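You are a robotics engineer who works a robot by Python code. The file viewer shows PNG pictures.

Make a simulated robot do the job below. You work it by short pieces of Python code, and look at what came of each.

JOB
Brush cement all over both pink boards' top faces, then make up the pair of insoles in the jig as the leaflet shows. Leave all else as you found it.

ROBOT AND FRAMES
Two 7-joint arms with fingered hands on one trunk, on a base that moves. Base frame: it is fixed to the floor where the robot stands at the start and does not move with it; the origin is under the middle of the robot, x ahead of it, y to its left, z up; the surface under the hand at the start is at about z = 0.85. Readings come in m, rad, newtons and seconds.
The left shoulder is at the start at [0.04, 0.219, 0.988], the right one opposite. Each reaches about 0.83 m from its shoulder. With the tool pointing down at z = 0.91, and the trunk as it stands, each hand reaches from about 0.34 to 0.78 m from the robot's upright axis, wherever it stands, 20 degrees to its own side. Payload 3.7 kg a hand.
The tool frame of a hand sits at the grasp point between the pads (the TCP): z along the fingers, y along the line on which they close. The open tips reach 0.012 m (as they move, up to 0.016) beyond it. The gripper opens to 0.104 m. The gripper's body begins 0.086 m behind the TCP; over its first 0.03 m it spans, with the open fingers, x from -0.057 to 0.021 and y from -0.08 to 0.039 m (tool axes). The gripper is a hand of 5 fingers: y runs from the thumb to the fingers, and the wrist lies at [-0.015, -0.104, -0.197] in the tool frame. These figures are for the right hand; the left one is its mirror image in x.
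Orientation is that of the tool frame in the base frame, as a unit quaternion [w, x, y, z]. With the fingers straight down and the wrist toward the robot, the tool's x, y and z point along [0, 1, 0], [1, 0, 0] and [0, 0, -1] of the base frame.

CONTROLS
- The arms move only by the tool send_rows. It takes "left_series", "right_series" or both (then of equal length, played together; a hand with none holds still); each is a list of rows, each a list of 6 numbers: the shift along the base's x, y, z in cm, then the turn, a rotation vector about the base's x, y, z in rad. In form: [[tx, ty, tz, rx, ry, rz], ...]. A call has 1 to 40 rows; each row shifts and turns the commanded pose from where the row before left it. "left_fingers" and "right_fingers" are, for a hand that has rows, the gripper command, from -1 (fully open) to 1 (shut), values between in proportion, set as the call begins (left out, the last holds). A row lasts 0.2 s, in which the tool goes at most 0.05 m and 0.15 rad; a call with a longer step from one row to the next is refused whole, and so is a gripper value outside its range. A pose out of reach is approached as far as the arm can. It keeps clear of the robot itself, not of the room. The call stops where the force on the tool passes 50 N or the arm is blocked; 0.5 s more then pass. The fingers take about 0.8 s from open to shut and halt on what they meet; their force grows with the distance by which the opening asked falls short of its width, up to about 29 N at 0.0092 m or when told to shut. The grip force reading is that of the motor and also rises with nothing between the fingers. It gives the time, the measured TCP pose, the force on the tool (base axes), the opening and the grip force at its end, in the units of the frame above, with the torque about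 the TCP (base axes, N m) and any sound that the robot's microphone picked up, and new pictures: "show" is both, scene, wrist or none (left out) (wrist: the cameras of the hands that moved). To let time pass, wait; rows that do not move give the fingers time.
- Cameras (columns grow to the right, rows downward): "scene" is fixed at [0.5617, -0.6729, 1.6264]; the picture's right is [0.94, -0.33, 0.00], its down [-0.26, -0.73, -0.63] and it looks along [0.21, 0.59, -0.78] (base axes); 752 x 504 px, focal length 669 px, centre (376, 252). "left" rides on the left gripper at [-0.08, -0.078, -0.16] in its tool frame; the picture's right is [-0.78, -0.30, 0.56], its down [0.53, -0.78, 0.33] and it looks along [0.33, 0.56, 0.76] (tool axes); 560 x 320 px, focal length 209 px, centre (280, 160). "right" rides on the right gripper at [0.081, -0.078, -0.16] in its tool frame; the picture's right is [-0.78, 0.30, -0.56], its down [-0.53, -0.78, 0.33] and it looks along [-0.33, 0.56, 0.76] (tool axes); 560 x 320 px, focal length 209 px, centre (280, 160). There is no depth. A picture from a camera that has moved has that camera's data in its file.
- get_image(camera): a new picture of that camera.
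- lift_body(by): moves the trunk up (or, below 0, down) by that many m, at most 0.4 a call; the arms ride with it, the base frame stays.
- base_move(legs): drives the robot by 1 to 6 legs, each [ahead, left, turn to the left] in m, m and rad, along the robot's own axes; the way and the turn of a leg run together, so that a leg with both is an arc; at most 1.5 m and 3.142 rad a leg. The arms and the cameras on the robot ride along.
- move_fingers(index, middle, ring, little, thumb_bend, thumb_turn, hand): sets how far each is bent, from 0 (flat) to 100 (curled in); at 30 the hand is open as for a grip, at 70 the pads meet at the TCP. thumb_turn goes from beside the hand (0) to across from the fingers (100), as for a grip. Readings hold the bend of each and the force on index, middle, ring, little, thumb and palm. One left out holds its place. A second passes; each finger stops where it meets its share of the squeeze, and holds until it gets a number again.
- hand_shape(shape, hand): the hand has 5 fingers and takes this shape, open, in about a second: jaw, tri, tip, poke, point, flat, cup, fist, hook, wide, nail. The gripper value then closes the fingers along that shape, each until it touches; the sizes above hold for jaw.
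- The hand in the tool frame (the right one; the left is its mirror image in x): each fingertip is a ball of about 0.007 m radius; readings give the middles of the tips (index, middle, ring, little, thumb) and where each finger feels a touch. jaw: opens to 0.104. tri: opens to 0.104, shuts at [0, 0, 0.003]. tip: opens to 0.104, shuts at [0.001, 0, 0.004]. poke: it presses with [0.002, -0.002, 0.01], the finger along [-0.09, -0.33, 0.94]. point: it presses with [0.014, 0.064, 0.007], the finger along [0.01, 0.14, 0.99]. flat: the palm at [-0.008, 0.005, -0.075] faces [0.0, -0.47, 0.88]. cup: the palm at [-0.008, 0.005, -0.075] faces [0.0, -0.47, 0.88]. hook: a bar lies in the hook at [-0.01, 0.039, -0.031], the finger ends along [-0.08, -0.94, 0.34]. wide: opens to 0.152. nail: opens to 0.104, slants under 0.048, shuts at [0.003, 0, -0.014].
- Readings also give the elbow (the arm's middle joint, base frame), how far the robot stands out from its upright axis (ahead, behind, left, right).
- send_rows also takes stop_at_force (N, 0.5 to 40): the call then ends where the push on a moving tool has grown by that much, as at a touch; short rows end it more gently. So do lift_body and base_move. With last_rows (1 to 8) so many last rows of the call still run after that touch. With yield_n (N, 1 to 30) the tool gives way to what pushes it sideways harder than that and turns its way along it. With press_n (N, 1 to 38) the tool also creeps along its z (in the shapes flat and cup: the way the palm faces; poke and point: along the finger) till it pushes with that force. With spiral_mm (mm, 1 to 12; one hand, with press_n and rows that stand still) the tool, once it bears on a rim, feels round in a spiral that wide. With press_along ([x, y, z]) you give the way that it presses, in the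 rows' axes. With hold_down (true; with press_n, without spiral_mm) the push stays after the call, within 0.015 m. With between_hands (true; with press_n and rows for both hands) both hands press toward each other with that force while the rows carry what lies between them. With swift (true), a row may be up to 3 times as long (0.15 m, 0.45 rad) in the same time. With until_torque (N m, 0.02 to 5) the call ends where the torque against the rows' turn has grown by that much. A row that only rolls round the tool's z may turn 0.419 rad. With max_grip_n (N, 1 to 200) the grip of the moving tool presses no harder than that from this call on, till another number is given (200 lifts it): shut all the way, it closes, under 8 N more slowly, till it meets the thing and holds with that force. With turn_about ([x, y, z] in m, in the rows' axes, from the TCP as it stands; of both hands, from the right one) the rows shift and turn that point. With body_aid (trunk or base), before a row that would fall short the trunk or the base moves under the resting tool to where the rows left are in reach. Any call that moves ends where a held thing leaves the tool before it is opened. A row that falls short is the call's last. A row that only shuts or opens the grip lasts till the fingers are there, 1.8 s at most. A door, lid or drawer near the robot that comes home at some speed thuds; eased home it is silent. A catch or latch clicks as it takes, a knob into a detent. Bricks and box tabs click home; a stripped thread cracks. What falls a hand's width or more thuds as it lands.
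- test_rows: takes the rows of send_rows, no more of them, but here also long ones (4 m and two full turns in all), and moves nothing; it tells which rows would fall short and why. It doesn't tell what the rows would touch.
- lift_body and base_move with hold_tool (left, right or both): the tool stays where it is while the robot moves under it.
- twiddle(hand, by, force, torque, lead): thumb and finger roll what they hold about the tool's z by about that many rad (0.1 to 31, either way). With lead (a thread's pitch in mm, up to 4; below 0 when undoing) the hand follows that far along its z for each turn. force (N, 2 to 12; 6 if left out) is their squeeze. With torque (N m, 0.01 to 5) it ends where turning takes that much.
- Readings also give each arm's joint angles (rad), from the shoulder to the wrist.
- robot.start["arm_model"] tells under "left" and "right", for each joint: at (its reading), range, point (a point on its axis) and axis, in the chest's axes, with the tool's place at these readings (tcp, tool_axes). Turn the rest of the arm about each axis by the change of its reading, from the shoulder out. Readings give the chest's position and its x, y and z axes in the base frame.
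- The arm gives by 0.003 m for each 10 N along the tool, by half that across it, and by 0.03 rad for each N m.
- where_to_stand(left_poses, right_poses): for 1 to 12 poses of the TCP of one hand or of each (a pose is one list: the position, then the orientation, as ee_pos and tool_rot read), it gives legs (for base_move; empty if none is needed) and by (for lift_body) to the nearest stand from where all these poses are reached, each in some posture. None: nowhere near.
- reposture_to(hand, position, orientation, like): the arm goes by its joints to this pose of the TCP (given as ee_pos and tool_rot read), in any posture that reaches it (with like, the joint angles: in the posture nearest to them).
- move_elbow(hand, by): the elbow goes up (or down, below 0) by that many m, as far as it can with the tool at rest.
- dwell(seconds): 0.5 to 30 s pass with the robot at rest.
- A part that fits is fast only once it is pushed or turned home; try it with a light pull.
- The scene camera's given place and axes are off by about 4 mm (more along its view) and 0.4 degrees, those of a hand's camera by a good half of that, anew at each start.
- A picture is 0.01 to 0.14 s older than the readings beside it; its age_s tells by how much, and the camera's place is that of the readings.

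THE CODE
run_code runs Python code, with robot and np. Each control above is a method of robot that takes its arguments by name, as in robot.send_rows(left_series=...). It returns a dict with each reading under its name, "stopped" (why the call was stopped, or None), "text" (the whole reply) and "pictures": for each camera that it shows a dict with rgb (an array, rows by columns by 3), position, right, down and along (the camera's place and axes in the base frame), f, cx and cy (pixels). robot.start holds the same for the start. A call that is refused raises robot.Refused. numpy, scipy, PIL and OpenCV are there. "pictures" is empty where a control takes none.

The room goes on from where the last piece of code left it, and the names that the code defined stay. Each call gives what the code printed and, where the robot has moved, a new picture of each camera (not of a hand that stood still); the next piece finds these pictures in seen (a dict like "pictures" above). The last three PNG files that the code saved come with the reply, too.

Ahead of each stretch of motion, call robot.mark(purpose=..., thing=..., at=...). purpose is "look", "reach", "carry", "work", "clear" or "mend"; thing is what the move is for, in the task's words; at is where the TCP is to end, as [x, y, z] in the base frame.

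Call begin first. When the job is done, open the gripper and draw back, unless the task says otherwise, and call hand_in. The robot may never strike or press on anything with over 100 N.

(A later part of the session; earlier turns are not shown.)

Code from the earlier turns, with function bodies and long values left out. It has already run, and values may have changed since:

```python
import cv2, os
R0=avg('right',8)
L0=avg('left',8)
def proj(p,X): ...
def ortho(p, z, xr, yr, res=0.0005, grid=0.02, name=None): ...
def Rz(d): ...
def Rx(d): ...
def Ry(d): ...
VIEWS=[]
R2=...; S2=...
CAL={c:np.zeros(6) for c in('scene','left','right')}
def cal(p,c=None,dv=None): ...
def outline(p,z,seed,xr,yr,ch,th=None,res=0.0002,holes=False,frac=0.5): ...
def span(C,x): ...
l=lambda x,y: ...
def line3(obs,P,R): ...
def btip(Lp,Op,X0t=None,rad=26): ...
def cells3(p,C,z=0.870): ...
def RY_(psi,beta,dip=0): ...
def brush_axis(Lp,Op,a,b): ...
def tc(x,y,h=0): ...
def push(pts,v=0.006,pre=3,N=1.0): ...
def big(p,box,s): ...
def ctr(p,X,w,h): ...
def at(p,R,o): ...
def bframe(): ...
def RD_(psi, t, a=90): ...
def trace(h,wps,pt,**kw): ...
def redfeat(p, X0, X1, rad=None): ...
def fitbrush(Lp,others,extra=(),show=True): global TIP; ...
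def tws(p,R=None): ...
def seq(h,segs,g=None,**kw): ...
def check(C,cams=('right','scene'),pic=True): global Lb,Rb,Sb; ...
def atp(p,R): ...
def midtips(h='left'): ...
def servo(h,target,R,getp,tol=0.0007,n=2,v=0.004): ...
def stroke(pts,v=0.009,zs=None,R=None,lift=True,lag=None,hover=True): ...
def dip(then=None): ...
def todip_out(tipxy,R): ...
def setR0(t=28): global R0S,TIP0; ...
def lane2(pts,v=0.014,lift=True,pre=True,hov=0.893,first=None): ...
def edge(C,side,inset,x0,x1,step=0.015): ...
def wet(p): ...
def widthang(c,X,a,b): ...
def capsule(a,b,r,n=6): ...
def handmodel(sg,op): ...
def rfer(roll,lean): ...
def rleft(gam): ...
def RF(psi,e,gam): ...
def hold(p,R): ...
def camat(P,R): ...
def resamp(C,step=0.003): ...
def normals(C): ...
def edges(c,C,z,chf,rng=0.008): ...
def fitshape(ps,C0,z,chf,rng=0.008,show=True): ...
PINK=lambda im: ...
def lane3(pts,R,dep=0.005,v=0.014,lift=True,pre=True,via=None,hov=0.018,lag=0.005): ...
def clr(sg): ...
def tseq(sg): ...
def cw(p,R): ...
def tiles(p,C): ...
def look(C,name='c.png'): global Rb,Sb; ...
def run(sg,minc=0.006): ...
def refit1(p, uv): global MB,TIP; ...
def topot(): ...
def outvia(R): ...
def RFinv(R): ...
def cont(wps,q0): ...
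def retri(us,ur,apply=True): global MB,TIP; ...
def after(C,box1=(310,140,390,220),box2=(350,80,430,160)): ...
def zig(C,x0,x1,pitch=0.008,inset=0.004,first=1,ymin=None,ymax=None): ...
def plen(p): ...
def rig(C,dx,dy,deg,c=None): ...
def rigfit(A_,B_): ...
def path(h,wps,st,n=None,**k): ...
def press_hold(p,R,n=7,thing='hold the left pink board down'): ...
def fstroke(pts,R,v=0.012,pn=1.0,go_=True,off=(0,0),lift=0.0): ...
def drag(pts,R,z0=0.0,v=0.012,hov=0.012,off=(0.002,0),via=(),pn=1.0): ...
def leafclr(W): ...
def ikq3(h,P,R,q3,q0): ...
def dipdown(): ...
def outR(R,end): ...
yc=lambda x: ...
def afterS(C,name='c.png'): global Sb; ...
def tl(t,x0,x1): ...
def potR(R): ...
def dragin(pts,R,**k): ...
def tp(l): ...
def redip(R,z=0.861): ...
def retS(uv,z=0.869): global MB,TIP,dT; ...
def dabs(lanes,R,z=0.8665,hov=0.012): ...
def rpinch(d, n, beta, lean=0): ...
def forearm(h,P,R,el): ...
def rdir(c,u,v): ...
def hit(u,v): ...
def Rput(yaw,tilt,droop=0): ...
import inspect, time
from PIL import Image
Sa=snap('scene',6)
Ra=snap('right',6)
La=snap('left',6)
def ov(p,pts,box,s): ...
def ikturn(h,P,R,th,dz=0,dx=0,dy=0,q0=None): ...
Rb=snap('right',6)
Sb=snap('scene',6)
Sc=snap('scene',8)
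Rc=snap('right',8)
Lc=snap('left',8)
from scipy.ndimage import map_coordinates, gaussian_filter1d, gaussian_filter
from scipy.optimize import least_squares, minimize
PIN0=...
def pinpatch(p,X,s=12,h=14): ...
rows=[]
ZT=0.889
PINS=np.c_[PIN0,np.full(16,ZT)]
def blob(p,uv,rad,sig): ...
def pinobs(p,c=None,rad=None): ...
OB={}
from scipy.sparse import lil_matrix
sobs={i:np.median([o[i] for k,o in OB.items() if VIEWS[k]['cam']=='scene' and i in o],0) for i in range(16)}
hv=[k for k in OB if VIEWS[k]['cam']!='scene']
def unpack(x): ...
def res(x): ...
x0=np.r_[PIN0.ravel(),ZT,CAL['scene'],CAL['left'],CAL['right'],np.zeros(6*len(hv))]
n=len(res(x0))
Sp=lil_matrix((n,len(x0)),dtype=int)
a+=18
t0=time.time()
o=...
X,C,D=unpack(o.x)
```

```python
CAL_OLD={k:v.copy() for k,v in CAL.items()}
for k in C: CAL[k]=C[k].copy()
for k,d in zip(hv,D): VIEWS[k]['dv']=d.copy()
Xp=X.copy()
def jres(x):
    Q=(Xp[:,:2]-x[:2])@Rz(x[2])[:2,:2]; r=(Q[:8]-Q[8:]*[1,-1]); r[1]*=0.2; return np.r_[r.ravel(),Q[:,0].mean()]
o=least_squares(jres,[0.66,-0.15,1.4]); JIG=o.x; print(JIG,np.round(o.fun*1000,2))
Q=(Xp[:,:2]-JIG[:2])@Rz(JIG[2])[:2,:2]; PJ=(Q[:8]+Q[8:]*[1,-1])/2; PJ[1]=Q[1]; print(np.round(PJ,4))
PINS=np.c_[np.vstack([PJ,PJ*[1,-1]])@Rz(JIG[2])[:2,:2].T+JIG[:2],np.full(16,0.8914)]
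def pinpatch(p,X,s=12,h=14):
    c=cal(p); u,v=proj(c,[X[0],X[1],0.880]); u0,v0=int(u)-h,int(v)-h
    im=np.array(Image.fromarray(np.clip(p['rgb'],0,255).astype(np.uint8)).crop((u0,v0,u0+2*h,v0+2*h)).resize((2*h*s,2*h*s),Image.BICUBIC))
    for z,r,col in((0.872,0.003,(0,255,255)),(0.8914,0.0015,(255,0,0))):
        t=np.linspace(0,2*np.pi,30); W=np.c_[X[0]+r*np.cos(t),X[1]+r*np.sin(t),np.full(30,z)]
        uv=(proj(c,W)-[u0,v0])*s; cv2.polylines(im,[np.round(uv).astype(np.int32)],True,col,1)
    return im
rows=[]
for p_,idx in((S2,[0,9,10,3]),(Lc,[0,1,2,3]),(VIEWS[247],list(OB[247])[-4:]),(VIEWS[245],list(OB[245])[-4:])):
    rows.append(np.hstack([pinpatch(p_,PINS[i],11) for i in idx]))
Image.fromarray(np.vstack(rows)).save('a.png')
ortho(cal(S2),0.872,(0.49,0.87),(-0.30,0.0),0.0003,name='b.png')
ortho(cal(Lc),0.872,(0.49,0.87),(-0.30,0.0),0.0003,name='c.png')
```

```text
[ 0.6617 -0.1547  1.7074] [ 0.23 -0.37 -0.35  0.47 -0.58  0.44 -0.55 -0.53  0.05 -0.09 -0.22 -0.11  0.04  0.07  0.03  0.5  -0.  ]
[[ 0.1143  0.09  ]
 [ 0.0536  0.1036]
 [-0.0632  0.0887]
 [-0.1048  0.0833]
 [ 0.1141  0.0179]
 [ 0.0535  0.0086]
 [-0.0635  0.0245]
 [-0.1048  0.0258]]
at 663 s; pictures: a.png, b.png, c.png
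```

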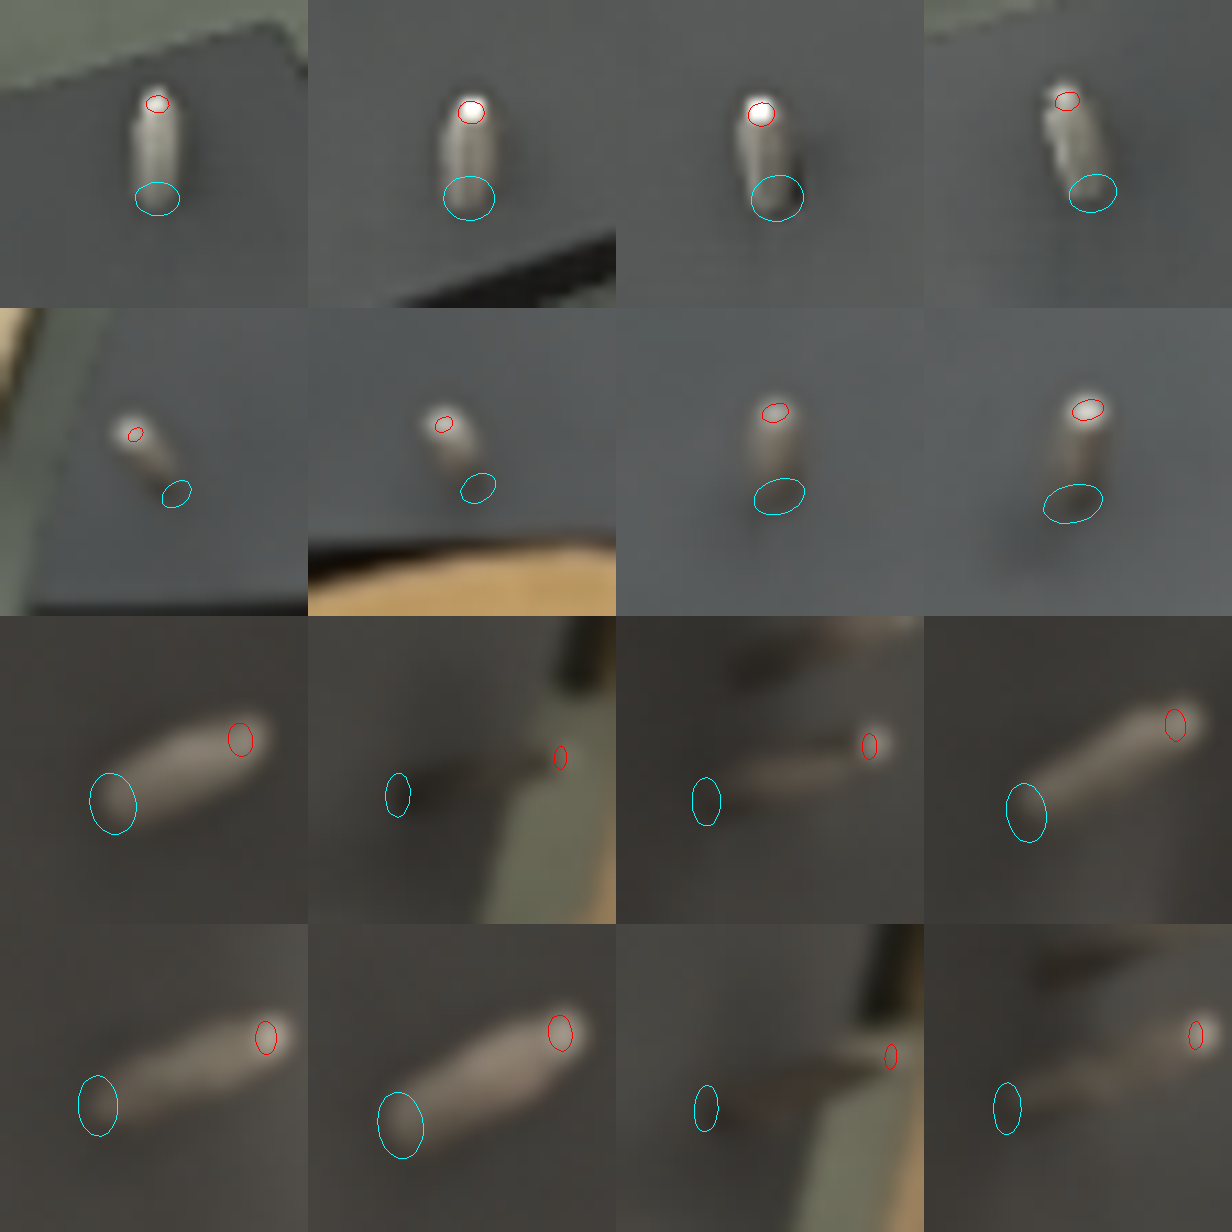

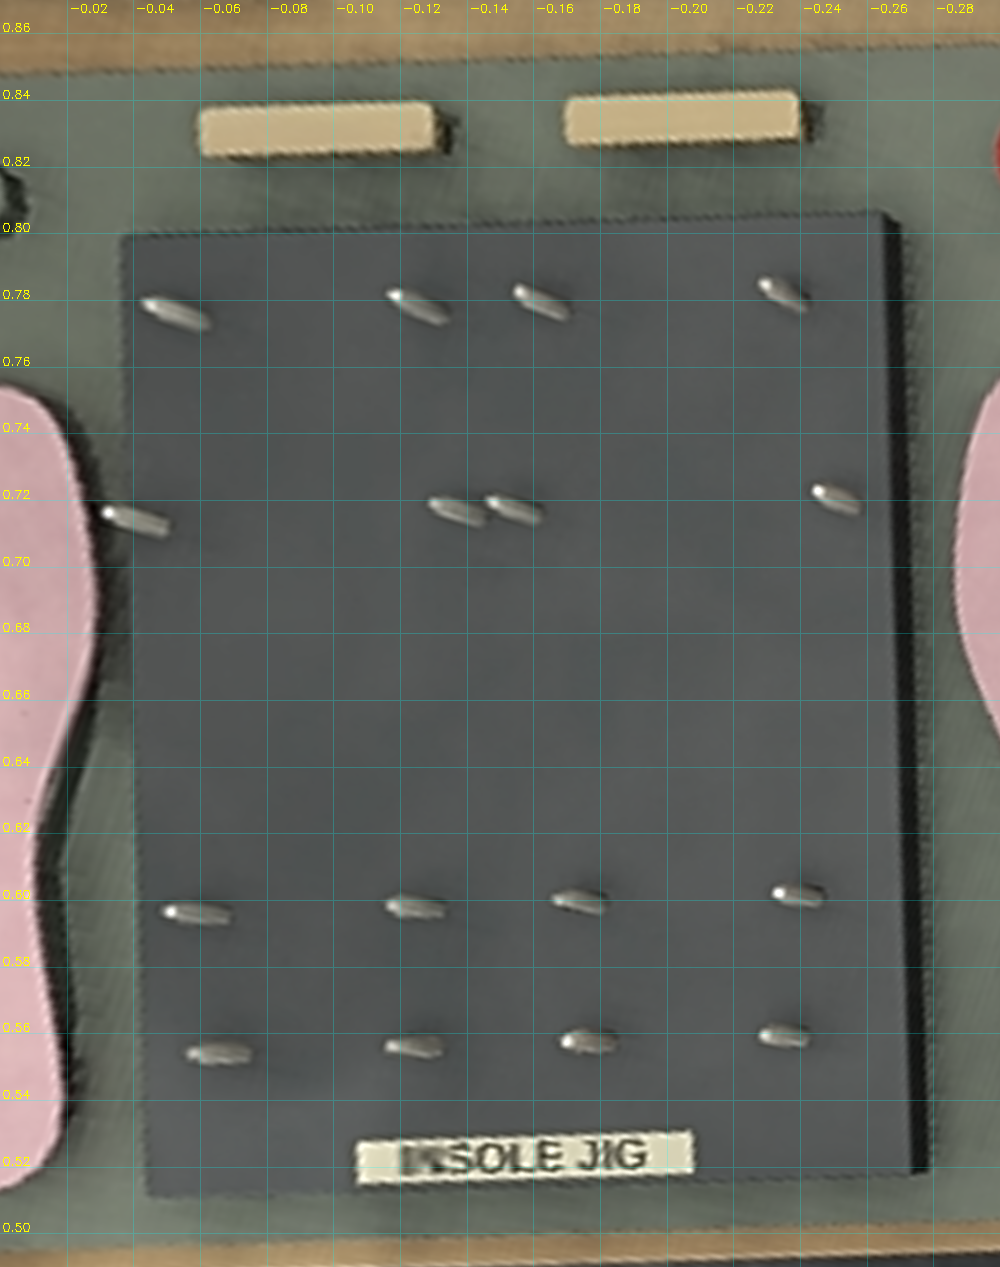

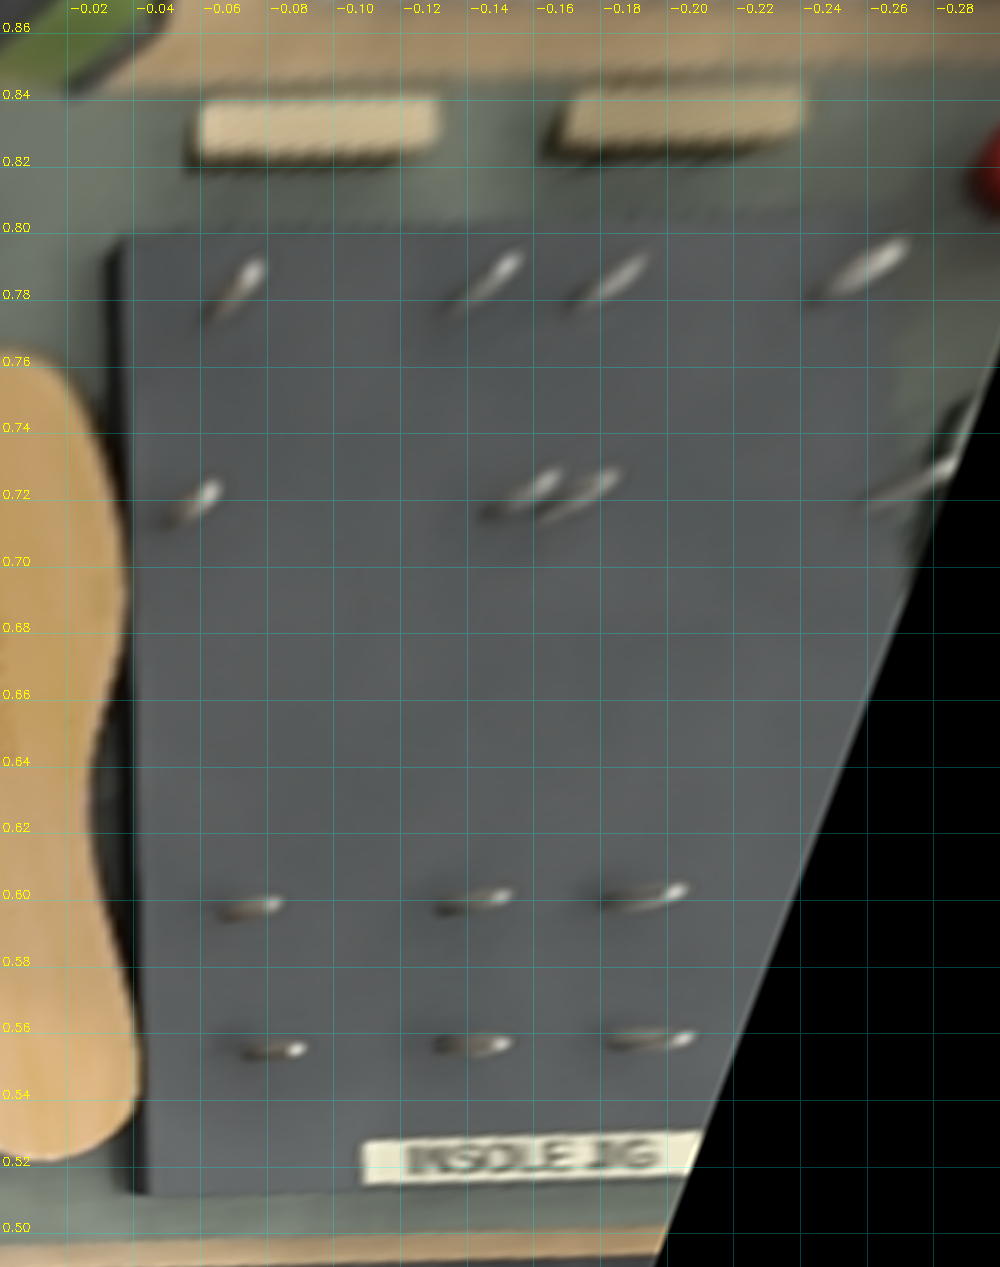

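```python
def loop(Cc,step=0.002,hole=False,sm=0):
    Cc=np.asarray(Cc,float)
    if sm: Cc=gaussian_filter1d(Cc,sm,axis=0,mode='wrap')
    ar=0.5*np.sum(Cc[:,0]*np.roll(Cc[:,1],-1)-np.roll(Cc[:,0],-1)*Cc[:,1])
    if (ar<0)!=hole: Cc=Cc[::-1]
    D_=np.vstack([Cc,Cc[:1]]); s=np.r_[0,np.cumsum(np.linalg.norm(np.diff(D_,axis=0),axis=1))]; n=int(s[-1]/step); t=(np.arange(n)+0.5)/n*s[-1]
    f=lambda t:np.c_[np.interp(t%s[-1],s,D_[:,0]),np.interp(t%s[-1],s,D_[:,1])]
    Pp=f(t); T=f(t+0.001)-f(t-0.001); L=np.linalg.norm(T,axis=1); T/=L[:,None]
    T2=np.linalg.norm(f(t+0.002)-f(t-0.002),axis=1)
    return dict(p=Pp,n=np.c_[T[:,1],-T[:,0]],ok=T2>0.00385,poly=Cc)
def model(loops,t): return dict(p=np.vstack([l['p'][l['ok']] for l in loops]),n=np.vstack([l['n'][l['ok']] for l in loops]),polys=[l['poly'] for l in loops],t=t)
def mirror(m): return dict(p=m['p']*[1,-1],n=m['n']*[1,-1],polys=[p*[1,-1] for p in m['polys']],t=m['t'])
def T6(s): return np.array(s[:3],float), Rz(s[3])@Ry(s[4] if len(s)>4 else 0)@Rx(s[5] if len(s)>5 else 0)
def w3(pts,s,z=0):
    P_,R_=T6(s); return P_+np.c_[pts,np.full(len(pts),z)]@R_.T
def findedges(c,m,s,rng,near=1.0,sel=None):
    P_,R_=T6(s); X=w3(m['p'],s); N=np.c_[m['n'],np.zeros(len(X))]@R_.T
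    ts=np.arange(-rng-0.0016,rng+0.0016,0.0002); W=X[:,None]+N[:,None]*ts[None,:,None]; uv=proj(c,W)
    im=c['rgb'].astype(float); Cc=np.stack([map_coordinates(im[...,k],[uv[...,1]-0.5,uv[...,0]-0.5],order=1,cval=np.nan) for k in range(3)],-1)
    good=np.isfinite(Cc).all((1,2))&(((X-c['position'])@c['along'])>0.03); Cc=np.nan_to_num(Cc)
    if sel is not None: good&=sel
    if good.sum()<3: return X,N,np.zeros(len(X)),good,np.zeros(len(X))
    G=gaussian_filter1d(Cc,2.5,axis=1,order=1)
    col=m.get('col')
    cin=Cc[:,3:8].mean(1)
    ch=lambda a:(a+8)/(a+8).sum(-1,keepdims=True)
    ref=np.median(ch(cin[good]),0) if col is None else ch(np.array(col,float))
    f=np.linalg.norm(Cc-cin[:,None],axis=2); g=gaussian_filter1d(f,2.5,axis=1,order=1); g[:,:7]=0; g[:,-7:]=0
    k=g.argmax(1); st=g.max(1); i=np.arange(len(k)); kk=np.clip(k,1,len(ts)-2)
    den=g[i,kk-1]-2*g[i,kk]+g[i,kk+1]; off=np.where(den<0,0.5*(g[i,kk-1]-g[i,kk+1])/np.minimum(den,-1e-9),0)
    d=ts[kk]+np.clip(off,-1,1)*0.0002
    cb=Cc[i,np.clip(k-8,0,None)]
    ok=good&(k>7)&(k<len(ts)-8)&(np.linalg.norm(ch(cin)-ref,axis=1)<m.get('ct',0.045))&(st>max(0.5,0.25*np.percentile(st[good],75)))
    V=c['position']-X; facing=(V*N).sum(1)/np.abs(V@R_[:,2])
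    w=np.where(facing*m['t']>0.0007,near,1.0)
    return X+N*d[:,None],N,w,ok&(w>0),d
def fitpart(ps,m,s0,free=(0,1,3),rng=0.005,near=0.3,sel=None,its=4,show=True,grow=False):
    s=np.zeros(6); s[:len(s0)]=s0; cs=[cal(p) for p in ps]; free=list(free); sc=np.array([1,1,1,1000,1000,1000.])[free]; gr=0
    for it in range(its):
        E=[]
        for c in cs:
            X,N,w,ok,d=findedges(c,m,s,rng if it<its-2 else min(rng,0.002),near,sel); E.append((c,proj(c,X[ok]),ok,w[ok]))
        def f(x):
            s_=s.copy(); s_[free]=x[:len(free)]*sc; P_,R_=T6(s_); r=[]
            for c,uv,ok,w in E:
                dd=c['along']+np.outer((uv[:,0]-c['cx'])/c['f'],c['right'])+np.outer((uv[:,1]-c['cy'])/c['f'],c['down'])
                o_=(c['position']-P_)@R_; dd=dd@R_; Y=o_[:2]-dd[:,:2]*(o_[2]/dd[:,2])[:,None]
                r.append(w*(((Y-m['p'][ok])*m['n'][ok]).sum(1)-(x[-1] if grow else 0)))
            return np.concatenate(r)
        o=least_squares(f,np.r_[s[free]/sc,[gr] if grow else []],loss='cauchy',f_scale=0.0004 if it else 0.001,x_scale=0.001); s[free]=o.x[:len(free)]*sc
        if grow: gr=o.x[-1]
    if show: print('pose',np.round(s,4),'res %.2f mm'%(np.median(np.abs(o.fun))*1000),'n',[int(e[2].sum()) for e in E],'grow %.2f'%(gr*1000) if grow else '')
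    fitpart.E=E
    return s
def overlay(p,items,s=4,box=None,pad=12,dots=None):
    c=cal(p); uvs=[[proj(c,w3(pl,sx)) for pl in m['polys']] for m,sx in items]
    if box is None:
        A_=np.vstack([u for x in uvs for u in x]); H,W=p['rgb'].shape[:2]
        box=(int(max(0,A_[:,0].min()-pad)),int(max(0,A_[:,1].min()-pad)),int(min(W,A_[:,0].max()+pad)),int(min(H,A_[:,1].max()+pad)))
    if s>20: s=min(s/(box[2]-box[0]),s/(box[3]-box[1]))
    im=big(p,box,s)
    for j,x in enumerate(uvs):
        for u in x: cv2.polylines(im,[np.round((u-box[:2])*s*8).astype(np.int32)],True,[(0,255,255),(255,0,255),(0,255,0),(255,255,255)][j%4],1,cv2.LINE_AA,3)
    if dots is not None:
        for u in dots: cv2.circle(im,tuple(np.round((u-box[:2])*s).astype(int)),2,(255,0,0),-1)
    return im
def sheet(ims,name='a.png',cols=None):
    cols=cols or len(ims); rows=[ims[i:i+cols] for i in range(0,len(ims),cols)]
    W=max(sum(i.shape[1] for i in r) for r in rows); out=[]
    for r in rows:
        h=max(i.shape[0] for i in r); x=np.hstack([np.pad(i,((0,h-i.shape[0]),(0,0),(0,0))) for i in r]); out.append(np.pad(x,((0,0),(0,W-x.shape[1]),(0,0))))
    Image.fromarray(np.vstack(out)).save(name)
# board template from the sharp scene view
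Cb=outline(cal(S2),0.869,(0.68,-0.33),(0.50,0.78),(-0.392,-0.275),(1,-0.9,0))
c0=np.array([Cb[:,0].min(),Cb[Cb[:,0]<Cb[:,0].min()+0.015,1].mean()])
mB=model([loop((Cb-c0)@Rz(1.7)[:2,:2],sm=6)],0.003)
sB=fitpart([S2],mB,[c0[0],c0[1],0.869,1.7],near=1,grow=True)
sB=fitpart([S2,R2,VIEWS[4]],mB,sB,free=(0,1,2,3),near=1,grow=True)
mBL=mirror(mB)
sBL=fitpart([Sc,Lc,La,Rb,Sb],mBL,[0.523,-0.013,0.869,5],free=(0,1,2,3),near=1,grow=True,rng=0.008,its=6)
sBR=fitpart([Sa,Rc,Sc],mB,[0.523,-0.325,0.869,-3],free=(0,1,2,3),near=1,grow=True,rng=0.008,its=6)
sheet([overlay(Lc,[(mBL,sBL)],700),overlay(Sb,[(mBL,sBL)],700),overlay(Sa,[(mB,sBR)],700),overlay(Rc,[(mB,sBR)],600)],cols=2)
```

```text
pose [ 0.5198 -0.3318  0.869   1.6768  0.      0.    ] res 0.10 mm n [288] grow 0.16
pose [ 0.52   -0.332   0.869   1.7318  0.      0.    ] res 0.24 mm n [288, 248, 161] grow 0.33
pose [ 0.5225 -0.0187  0.87    7.1951  0.      0.    ] res 0.32 mm n [219, 287, 284, 186, 217] grow 0.36
pose [ 0.5214 -0.3239  0.8702 -2.6734  0.      0.    ] res 0.19 mm n [238, 182, 48] grow 0.19
at 663 s; pictures: a.png
```

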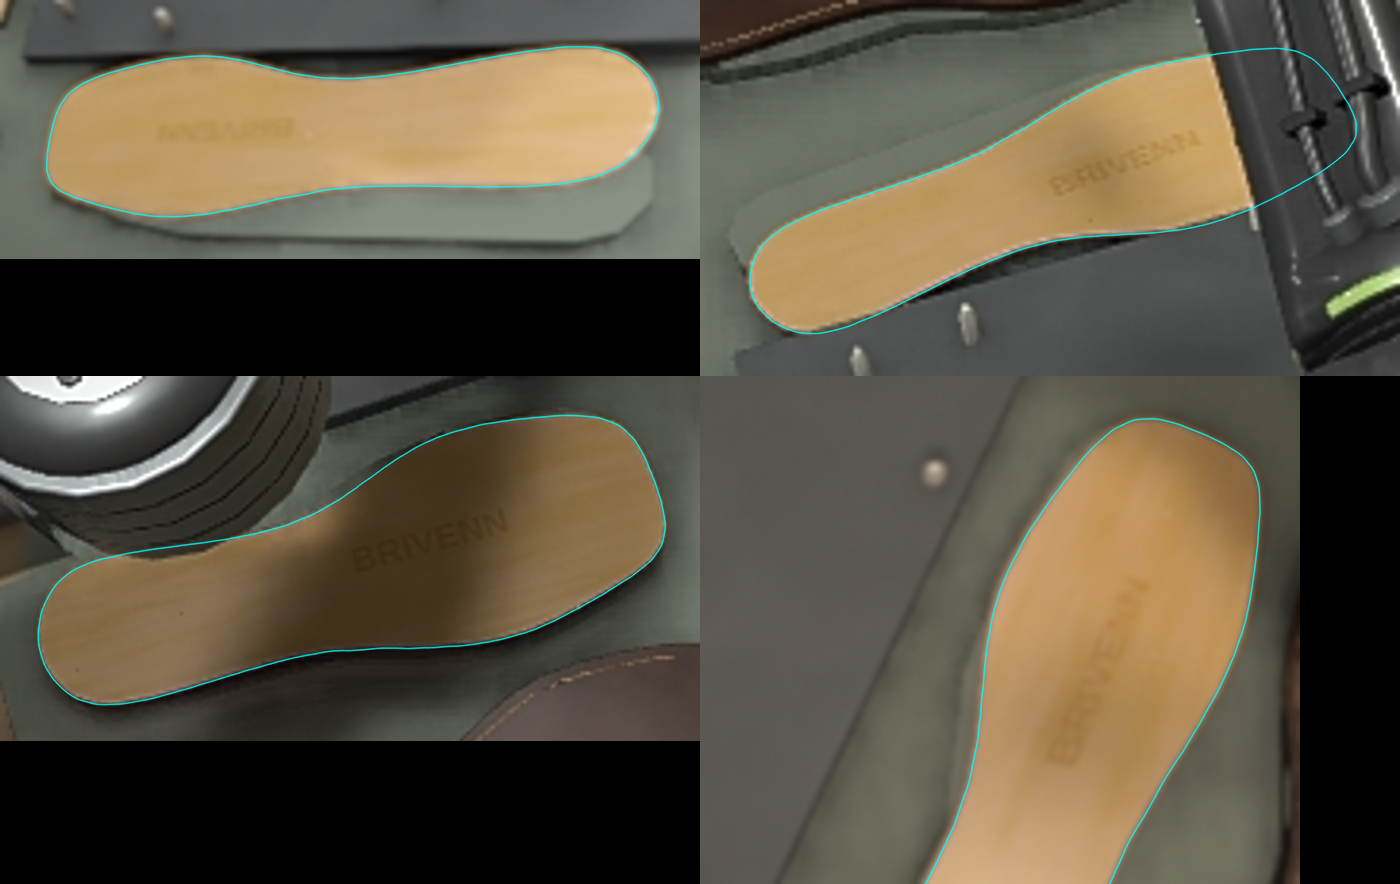

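```python
def offs(m,d):
    pl=[]
    for p_ in m['polys']:
        T=np.roll(p_,-3,0)-np.roll(p_,3,0); T/=np.linalg.norm(T,axis=1)[:,None]+1e-12; N=np.c_[T[:,1],-T[:,0]]
        j=np.linalg.norm(p_[:,None]-m['p'][None,::5],axis=2).argmin(1); N*=np.sign(np.median((N*m['n'][::5][j]).sum(1))); pl.append(p_+d*N)
    q=dict(m); q.update(p=m['p']+d*m['n'],polys=pl); return q
mB=offs(mB,0.00015); mBL=mirror(mB)
def gaps(m,s,pins):
    W=w3(m['polys'][0],s)[:,:2]; return np.array([-cv2.pointPolygonTest((W*1000).astype(np.float32),(float(x*1000),float(y*1000)),True) for x,y in pins[:,:2]])/1000
f=lambda x:gaps(mB,[x[0],x[1],0,x[2]*1000],PINS[8:])-x[3]
o=least_squares(f,[0.54,-0.213,0.0017,0.004],x_scale=0.001,diff_step=None,jac=lambda x:np.stack([(f(x+e*1e-4)-f(x-e*1e-4))/2e-4 for e in np.eye(4)],1)); print(o.x,np.round((o.fun+o.x[3])*1000,2))
TBR=np.array([o.x[0],o.x[1],0.875,o.x[2]*1000])
def mirpose(s):
    q=(np.array(s[:2])-JIG[:2])@Rz(JIG[2])[:2,:2]*[1,-1]; return np.r_[q@Rz(JIG[2])[:2,:2].T+JIG[:2],s[2],2*JIG[2]-s[3]]
TBL=mirpose(TBR); print(TBR,TBL,(TBR[:2]-JIG[:2])@Rz(JIG[2])[:2,:2],np.round(gaps(mBL,TBL,PINS[:8])*1000,2))
pl=mB['polys'][0]; print(pl.min(0),pl.max(0))
M_=cv2.moments((pl*1000).astype(np.float32)); print('centroid',M_['m10']/M_['m00'],M_['m01']/M_['m00'],M_['m00'])
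for x in np.arange(0.02,0.245,0.01): print('%.3f'%x,np.round(span(pl,x),4),end=' | ')
print(); print(np.round((PINS[8:,:2]-TBR[:2])@Rz(TBR[3])[:2,:2],4))
```

```text
[ 0.5465 -0.2119  0.0017  0.0035] [3.53 3.49 3.44 3.55 3.56 3.45 3.49 3.52]
[ 0.5465 -0.2119  0.875   1.7332] [ 0.5433 -0.1045  0.875   1.6815] [-0.1168 -0.0537] [3.53 3.49 3.44 3.55 3.56 3.45 3.49 3.52]
[-0.0001 -0.0465] [0.2438 0.0418]
centroid 131.93137462544854 -2.748173298269944 15891.236102522957
0.020 [-0.0293  0.0271] | 0.030 [-0.0311  0.0279] | 0.040 [-0.0317  0.0274] | 0.050 [-0.0317  0.0262] | 0.060 [-0.0315  0.0248] | 0.070 [-0.0312  0.0233] | 0.080 [-0.0312  0.0221] | 0.090 [-0.0314  0.0215] | 0.100 [-0.0323  0.0216] | 0.110 [-0.0345  0.0229] | 0.120 [-0.0366  0.0256] | 0.130 [-0.0394  0.0292] | 0.140 [-0.0421  0.0334] | 0.150 [-0.0444  0.0372] | 0.160 [-0.0459  0.0401] | 0.170 [-0.0464  0.0416] | 0.180 [-0.0462  0.0418] | 0.190 [-0.0447  0.0413] | 0.200 [-0.0426  0.0401] | 0.210 [-0.0401  0.0382] | 0.220 [-0.0372  0.036 ] | 0.230 [-0.0331  0.0323] | 0.240 [-0.0237  0.0239] | 
[[ 0.2311 -0.0364]
 [ 0.1704 -0.0499]
 [ 0.0536 -0.035 ]
 [ 0.012  -0.0296]
 [ 0.231   0.0357]
 [ 0.1704  0.045 ]
 [ 0.0534  0.0292]
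 [ 0.012   0.0279]]
at 663 s; pictures: none, as the robot has not moved
```

```python
R2b=dict(R2); 
ims=[]
g=outline(cal(R2),0.873,(0.64,-0.577),(0.53,0.69),(-0.598,-0.52),(1,-1.0,0.35),holes=True)
print(len(g),[len(x) for x in g])
y=outline(cal(Lc),0.873,(0.70,0.245),(0.675,0.772),(0.19,0.30),(0.5,0.5,-1),holes=True); print(len(y))
b=outline(cal(S2),0.873,(0.83,-0.481),(0.78,0.868),(-0.50,-0.46),(-1,0,1))
k=outline(cal(R2),0.873,(0.825,-0.555),(0.795,0.853),(-0.602,-0.51),(1,0,-1))
def showc(p,z,cs,xr,yr,res=0.00025):
    im=np.ascontiguousarray(ortho(cal(p),z,xr,yr,res,grid=0.01))
    for c_ in cs: cv2.polylines(im,[np.round(np.c_[(yr[1]-c_[:,1])/res,(xr[1]-c_[:,0])/res]*8).astype(np.int32)],True,(255,0,255),1,cv2.LINE_AA,3)
    return im
sheet([showc(R2,0.873,g,(0.53,0.69),(-0.61,-0.51)),showc(Lc,0.873,y,(0.67,0.78),(0.19,0.30)),showc(S2,0.873,[b],(0.78,0.87),(-0.50,-0.45)),showc(R2,0.873,[k],(0.79,0.86),(-0.61,-0.50))],cols=2)
```

```text
3 [1670, 823, 479]
2
at 663 s; pictures: a.png
```

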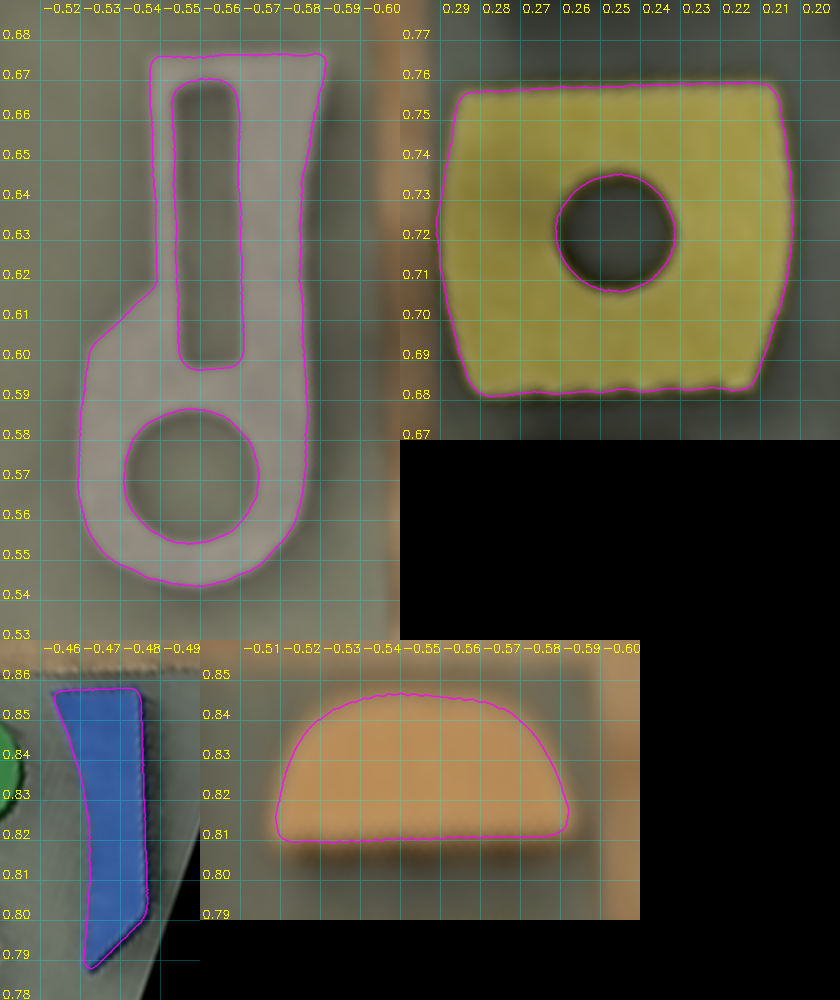

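```python
from scipy.spatial import cKDTree
BP=mB['polys'][0]; Tn=np.roll(BP,-4,0)-np.roll(BP,4,0); Tn/=np.linalg.norm(Tn,axis=1)[:,None]; BN=np.c_[Tn[:,1],-Tn[:,0]]; kd=cKDTree(BP)
def sdist(Q):
    d,j=kd.query(Q); return ((Q-BP[j])*BN[j]).sum(1)
def rawmodel(cs,o_,yaw,t=0.006,flip=False):
    cs=[(c_-o_)@Rz(yaw)[:2,:2]*([1,-1] if flip else [1,1]) for c_ in cs]
    return model([loop(c_,step=0.0015,hole=i>0,sm=2) for i,c_ in enumerate(cs)],t)
mG0=rawmodel(g,[0.5435,-0.558],1.7); mY0=rawmodel(y,[0.682-0.134,0.243],1.7,flip=True); mA0=rawmodel([b],[0.857-0.133,-0.4905],1.7); mK0=rawmodel([k],[0.81-0.21,-0.559],1.7)
print('grey L'); sGL=fitpart([Sc,Lc,La,L0,S2],mirror(mG0),[0.521,0.243,0.873,1.7],free=(0,1,2,3),grow=True,its=6)
print('yellow L'); sYL=fitpart([Sc,Lc,La,L0,Rb],mirror(mY0),[0.548,0.243,0.873,1.7],free=(0,1,2,3),grow=True,its=6)
print('blue L'); sAL=fitpart([Sc,Lc,La,Rb],mirror(mA0),[0.707,0.19,0.873,1.7],free=(0,1,2,3),grow=True,its=6)
print('blue R'); sAR=fitpart([S2,R2,VIEWS[4]],mA0,[0.724,-0.4905,0.873,1.7],free=(0,1,2,3),grow=True,its=6)
print('grey R'); sGR=fitpart([R2,R0,Rc],mG0,[0.5435,-0.558,0.873,1.7],free=(0,1,2,3),grow=True,its=6)
sheet([overlay(Sc,[(mirror(mG0),sGL),(mirror(mY0),sYL),(mirror(mA0),sAL)],1300),overlay(Lc,[(mirror(mG0),sGL),(mirror(mY0),sYL),(mirror(mA0),sAL)],1000)],cols=1)
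```

```text
grey L
pose [0.5206 0.2409 0.8725 1.5378 0.     0.    ] res 0.15 mm n [374, 338, 329, 406, 356] grow 0.59
yellow L
pose [0.5485 0.2434 0.8725 1.5975 0.     0.    ] res 0.25 mm n [225, 260, 260, 254, 73] grow -0.20
blue L
pose [0.7078 0.1881 0.8754 1.6816 0.     0.    ] res 0.14 mm n [14, 34, 34, 20] grow -1.30
blue R
pose [ 0.725  -0.4894  0.8698  1.5807  0.      0.    ] res 0.17 mm n [104, 96, 6] grow -0.14
grey R
pose [ 0.5437 -0.5582  0.8722  1.7775  0.      0.    ] res 0.23 mm n [408, 137, 143] grow 0.54
at 663 s; pictures: a.png
```

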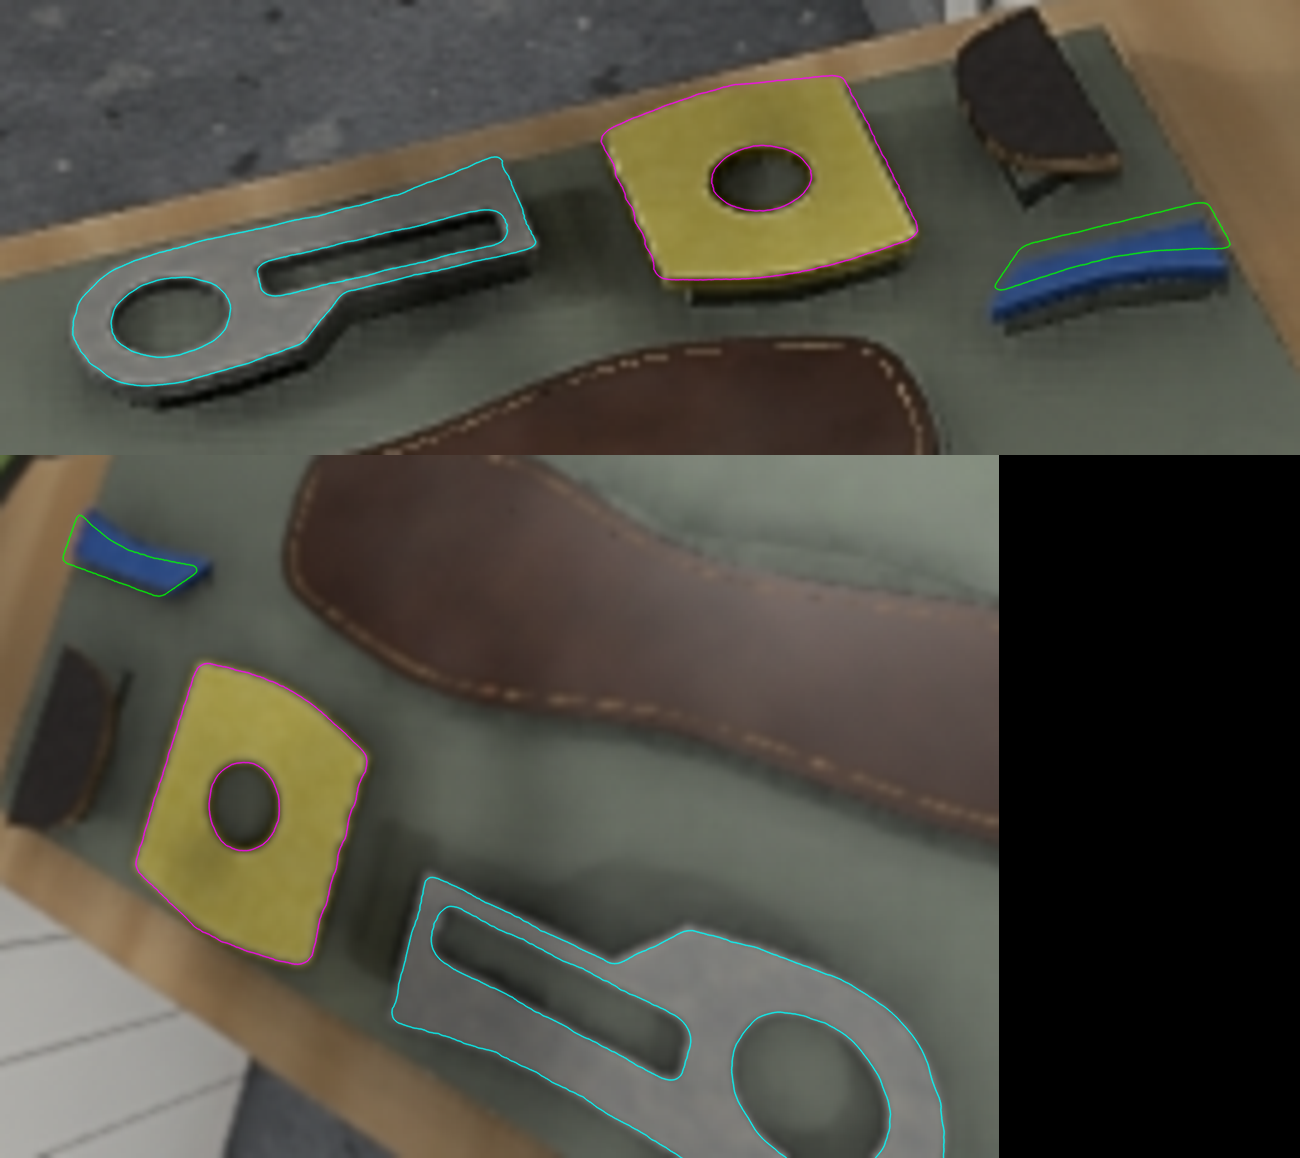

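```python
mA0['col']=[50,85,160]; mA0['ct']=0.08
mAL0=mirror(mA0); mAL0['col']=[45,70,140]; mAL0['ct']=0.08
print('blue L'); sAL=fitpart([Sc,Lc,La,Rb],mAL0,[0.706,0.184,0.871,1.7],free=(0,1,2,3),its=6,rng=0.003)
def edgepts(ps,m,s,rng=0.002,faronly=False):
    P_,R_=T6(np.r_[s,np.zeros(6-len(s))]); out=[]
    for p in ps:
        X,N,w,ok,d=findedges(cal(p),m,s,rng,0.5); ok=ok&(w>0.9 if faronly else True)
        out.append(np.c_[((X-P_)@R_)[ok,:2],m['n'][ok]])
    return np.vstack(out)
EG=np.vstack([edgepts([Sc,Lc,La,L0,S2],mirror(mG0),sGL)*[1,-1,1,-1],edgepts([R2],mG0,sGR)])
EY=edgepts([Sc,Lc,La,L0],mirror(mY0),sYL)*[1,-1,1,-1]
EA=np.vstack([edgepts([S2,R2],mA0,sAR),edgepts([Sc,Lc,La],mAL0,sAL)*[1,-1,1,-1]])
EK=edgepts([R2],mK0,[0.60,-0.559,0.873,1.7,0,0])
def reg(E,sel,x0=(0,0,0),fixyaw=False):
    c_=E[:,:2].mean(0); tr=lambda Q,x:(Q-c_)@Rz(x[2]*1000)[:2,:2].T+c_+x[:2]
    o=least_squares(lambda x:np.r_[sdist(tr(E[sel,:2],x))-x[3],x[2]*(10 if fixyaw else 0.01)],np.r_[x0,0],loss='cauchy',f_scale=0.0004,x_scale=0.001,diff_step=None,jac='3-point'); print('reg',np.round(o.x*1000,2),'res %.2f'%(np.median(np.abs(o.fun))*1000))
    return np.c_[tr(E[:,:2],o.x),E[:,2:]]
EGr=reg(EG,(np.abs(sdist(EG[:,:2]))<0.004)); EYr=reg(EY,(np.abs(EY[:,3])>0.8)&(np.abs(EY[:,1]+0.002)>0.025)); EKr=reg(EK,EK[:,2]>-0.3)
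EAr=reg(EA,(EA[:,3]>0.7),fixyaw=True)
im=np.full((520,1300,3),255,np.uint8)
px=lambda Q:np.round(np.c_[(Q[:,0]+0.005)*5000,(0.05-Q[:,1])*5000]).astype(np.int32)
cv2.polylines(im,[px(BP)],True,(0,0,0),1)
for E,col in((EGr,(90,90,90)),(EYr,(200,160,0)),(EAr,(0,0,255)),(EKr,(200,80,0))):
    for u in px(E): cv2.circle(im,tuple(u),1,col,-1)
for x in np.arange(0,0.25,0.01): cv2.line(im,(int((x+0.005)*5000),0),(int((x+0.005)*5000),8),(0,0,0)); cv2.putText(im,'%d'%round(x*1000),(int((x+0.005)*5000)-10,20),0,0.35,(0,0,0))
Image.fromarray(im).save('a.png')
sheet([overlay(Sc,[(mAL0,sAL)],500),overlay(Lc,[(mAL0,sAL)],500),overlay(S2,[(mA0,sAR)],500)],'b.png')
```

```text
blue L
pose [0.7053 0.1842 0.8719 1.8833 0.     0.    ] res 0.21 mm n [99, 84, 85, 42] 
reg [ 0.58 -0.65 -0.04 -0.46] res 0.21
reg [-1.96 -4.43  0.22 -0.26] res 0.24
reg [-3.51  1.9   0.04 -0.45] res 0.30
reg [-1.2   7.84 -0.    1.77] res 0.24
at 663 s; pictures: a.png, b.png
```

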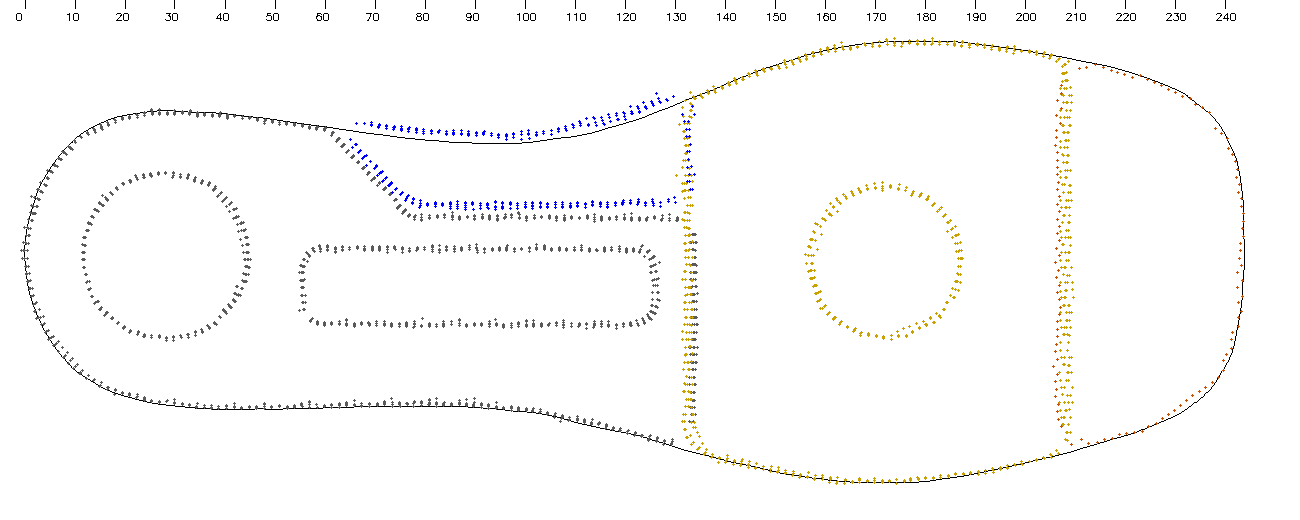

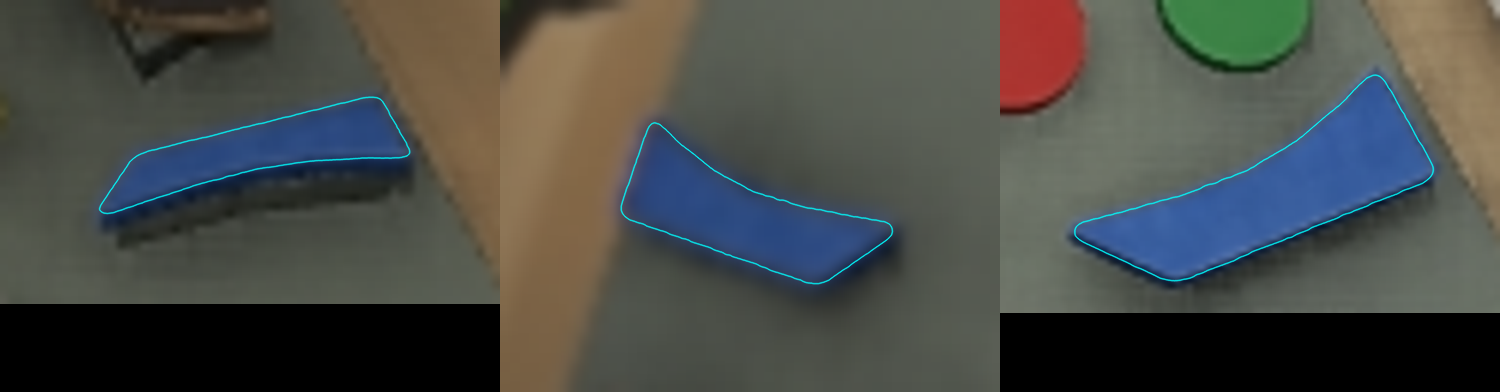

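```python
def circfit(Q):
    o=least_squares(lambda x:np.hypot(*(Q[:,:2]-x[:2]).T)-x[2],np.r_[Q[:,:2].mean(0),0.015],loss='cauchy',f_scale=0.0003,x_scale=0.001); return o.x
hG=circfit(EGr[np.hypot(EGr[:,0]-0.028,EGr[:,1]+0.001)<0.02]); hY=circfit(EYr[np.hypot(EYr[:,0]-0.172,EYr[:,1]+0.002)<0.02]); print(hG,hY)
def lin(E,sel,ax):
    Q=E[sel]; a=np.polyfit(Q[:,1-ax],Q[:,ax],1); return round(np.median(Q[:,ax]),5),round(np.degrees(a[0]),2),len(Q)
E=EGr; ins=(E[:,0]>0.05)&(E[:,0]<0.129)&(E[:,1]<0.003)&(E[:,1]>-0.018)
print('slot',lin(E,ins&(E[:,3]<-0.95),1),lin(E,ins&(E[:,3]>0.95),1),lin(E,ins&(E[:,2]>0.9),0),lin(E,ins&(E[:,2]<-0.9),0))
print('notch',lin(E,(E[:,0]>0.08)&(E[:,3]>0.95)&(E[:,1]>0.004),1),'front',lin(E,(E[:,0]>0.13)&(E[:,2]>0.95),0))
print('yellow',lin(EYr,(EYr[:,0]<0.136)&(EYr[:,2]<-0.95),0),lin(EYr,(EYr[:,0]>0.2)&(EYr[:,2]>0.95),0),'cork',lin(EKr,EKr[:,2]<-0.95,0))
def clip(P_,n,d):
    out=[]; s=P_@n-d
    for i in range(len(P_)):
        j=(i+1)%len(P_)
        if s[i]<=0: out.append(P_[i])
        if s[i]*s[j]<0: out.append(P_[i]+(P_[j]-P_[i])*s[i]/(s[i]-s[j]))
    return np.array(out)
def circ(c,r): t=np.linspace(0,2*np.pi,72,endpoint=False); return np.c_[c[0]+r*np.cos(t),c[1]+r*np.sin(t)]
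def rect(x0,x1,y0,y1): return np.array([[x0,y0],[x1,y0],[x1,y1],[x0,y1]])
for nm,xy,r_,z in(('red1',(0.823,-0.3165),0.016,0.8725),('green1',(0.825,-0.386),0.015,0.8725),('red2',(0.795,-0.431),0.016,0.865),('green2',(0.841,-0.44),0.015,0.865)):
    m=model([loop(circ((0,0),r_),0.0015)],0.006); m['ct']=0.1; print(nm,end=' '); fitpart([S2,Sc,R2,Rc,VIEWS[4]],m,[*xy,z,0],free=(0,1,2),grow=True,its=6,rng=0.004)
mS=model([loop(rect(-0.0345,0.0345,-0.007,0.007),0.0015)],0.006)
for xy in((0.831,-0.095),(0.8345,-0.2045)):
    s=fitpart([S2,Sc,Ra,Rc,Lc],mS,[*xy,0.8725,91.7],free=(0,1,2,3),its=6,rng=0.003)
    for p_ in (S2,Ra,Rc):
        E=edgepts([p_],mS,s)
        if len(E)>60: print('   ',[round(np.median(E[E[:,2+a]*g_>0.9,a]),5) for a in(0,1) for g_ in(-1,1)])
```

```text
[ 0.028  -0.001   0.0165] [ 0.1719 -0.0023  0.015 ]
slot (np.float64(0.0003), np.float64(-0.21), 258) (np.float64(-0.01477), np.float64(-0.13), 262) (np.float64(0.05547), np.float64(-1.98), 42) (np.float64(0.126), np.float64(-1.93), 27)
notch (np.float64(0.00657), np.float64(-0.42), 204) front (np.float64(0.13361), np.float64(0.38), 148)
yellow (np.float64(0.13245), np.float64(-0.36), 170) (np.float64(0.20814), np.float64(-0.06), 198) cork (np.float64(0.20643), np.float64(0.36), 45)
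red1 pose [ 0.8235 -0.3147  0.8713  0.      0.      0.    ] res 0.21 mm n [66, 18, 66, 66, 66] grow -0.24
green1 pose [ 0.8256 -0.3845  0.8718  0.      0.      0.    ] res 0.24 mm n [62, 52, 61, 62, 55] grow -0.17
red2 pose [ 0.7963 -0.4285  0.8624  0.      0.      0.    ] res 0.22 mm n [66, 66, 66, 55, 66] grow -0.24
green2 pose [ 0.8424 -0.4368  0.8634  0.      0.      0.    ] res 0.28 mm n [62, 62, 52, 48, 62] grow -0.35
pose [ 0.8315 -0.0951  0.8733 91.6685  0.      0.    ] res 0.22 mm n [100, 100, 91, 75, 95] 
    [np.float64(-0.03571), np.float64(0.0345), np.float64(-0.00674), np.float64(0.00759)]
    [np.float64(-0.03459), np.float64(0.03555), np.float64(-0.00733), np.float64(0.0071)]
numpy/_core/fromnumeric.py:3860: RuntimeWarning: Mean of empty slice.
  return _methods._mean(a, axis=axis, dtype=dtype,
numpy/_core/_methods.py:144: RuntimeWarning: invalid value encountered in scalar divide
  ret = ret.dtype.type(ret / rcount)
    [np.float64(-0.03516), np.float64(nan), np.float64(-0.00731), np.float64(0.00773)]
pose [ 0.8348 -0.2046  0.8732 91.4874  0.      0.    ] res 0.25 mm n [100, 14, 68, 100, 93] 
    [np.float64(-0.03569), np.float64(0.03446), np.float64(-0.00685), np.float64(0.00748)]
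    [np.float64(-0.03408), np.float64(nan), np.float64(-0.00714), np.float64(0.00598)]
    [np.float64(-0.03529), np.float64(0.03492), np.float64(-0.00717), np.float64(0.00779)]
at 663 s; pictures: none, as the robot has not moved
```

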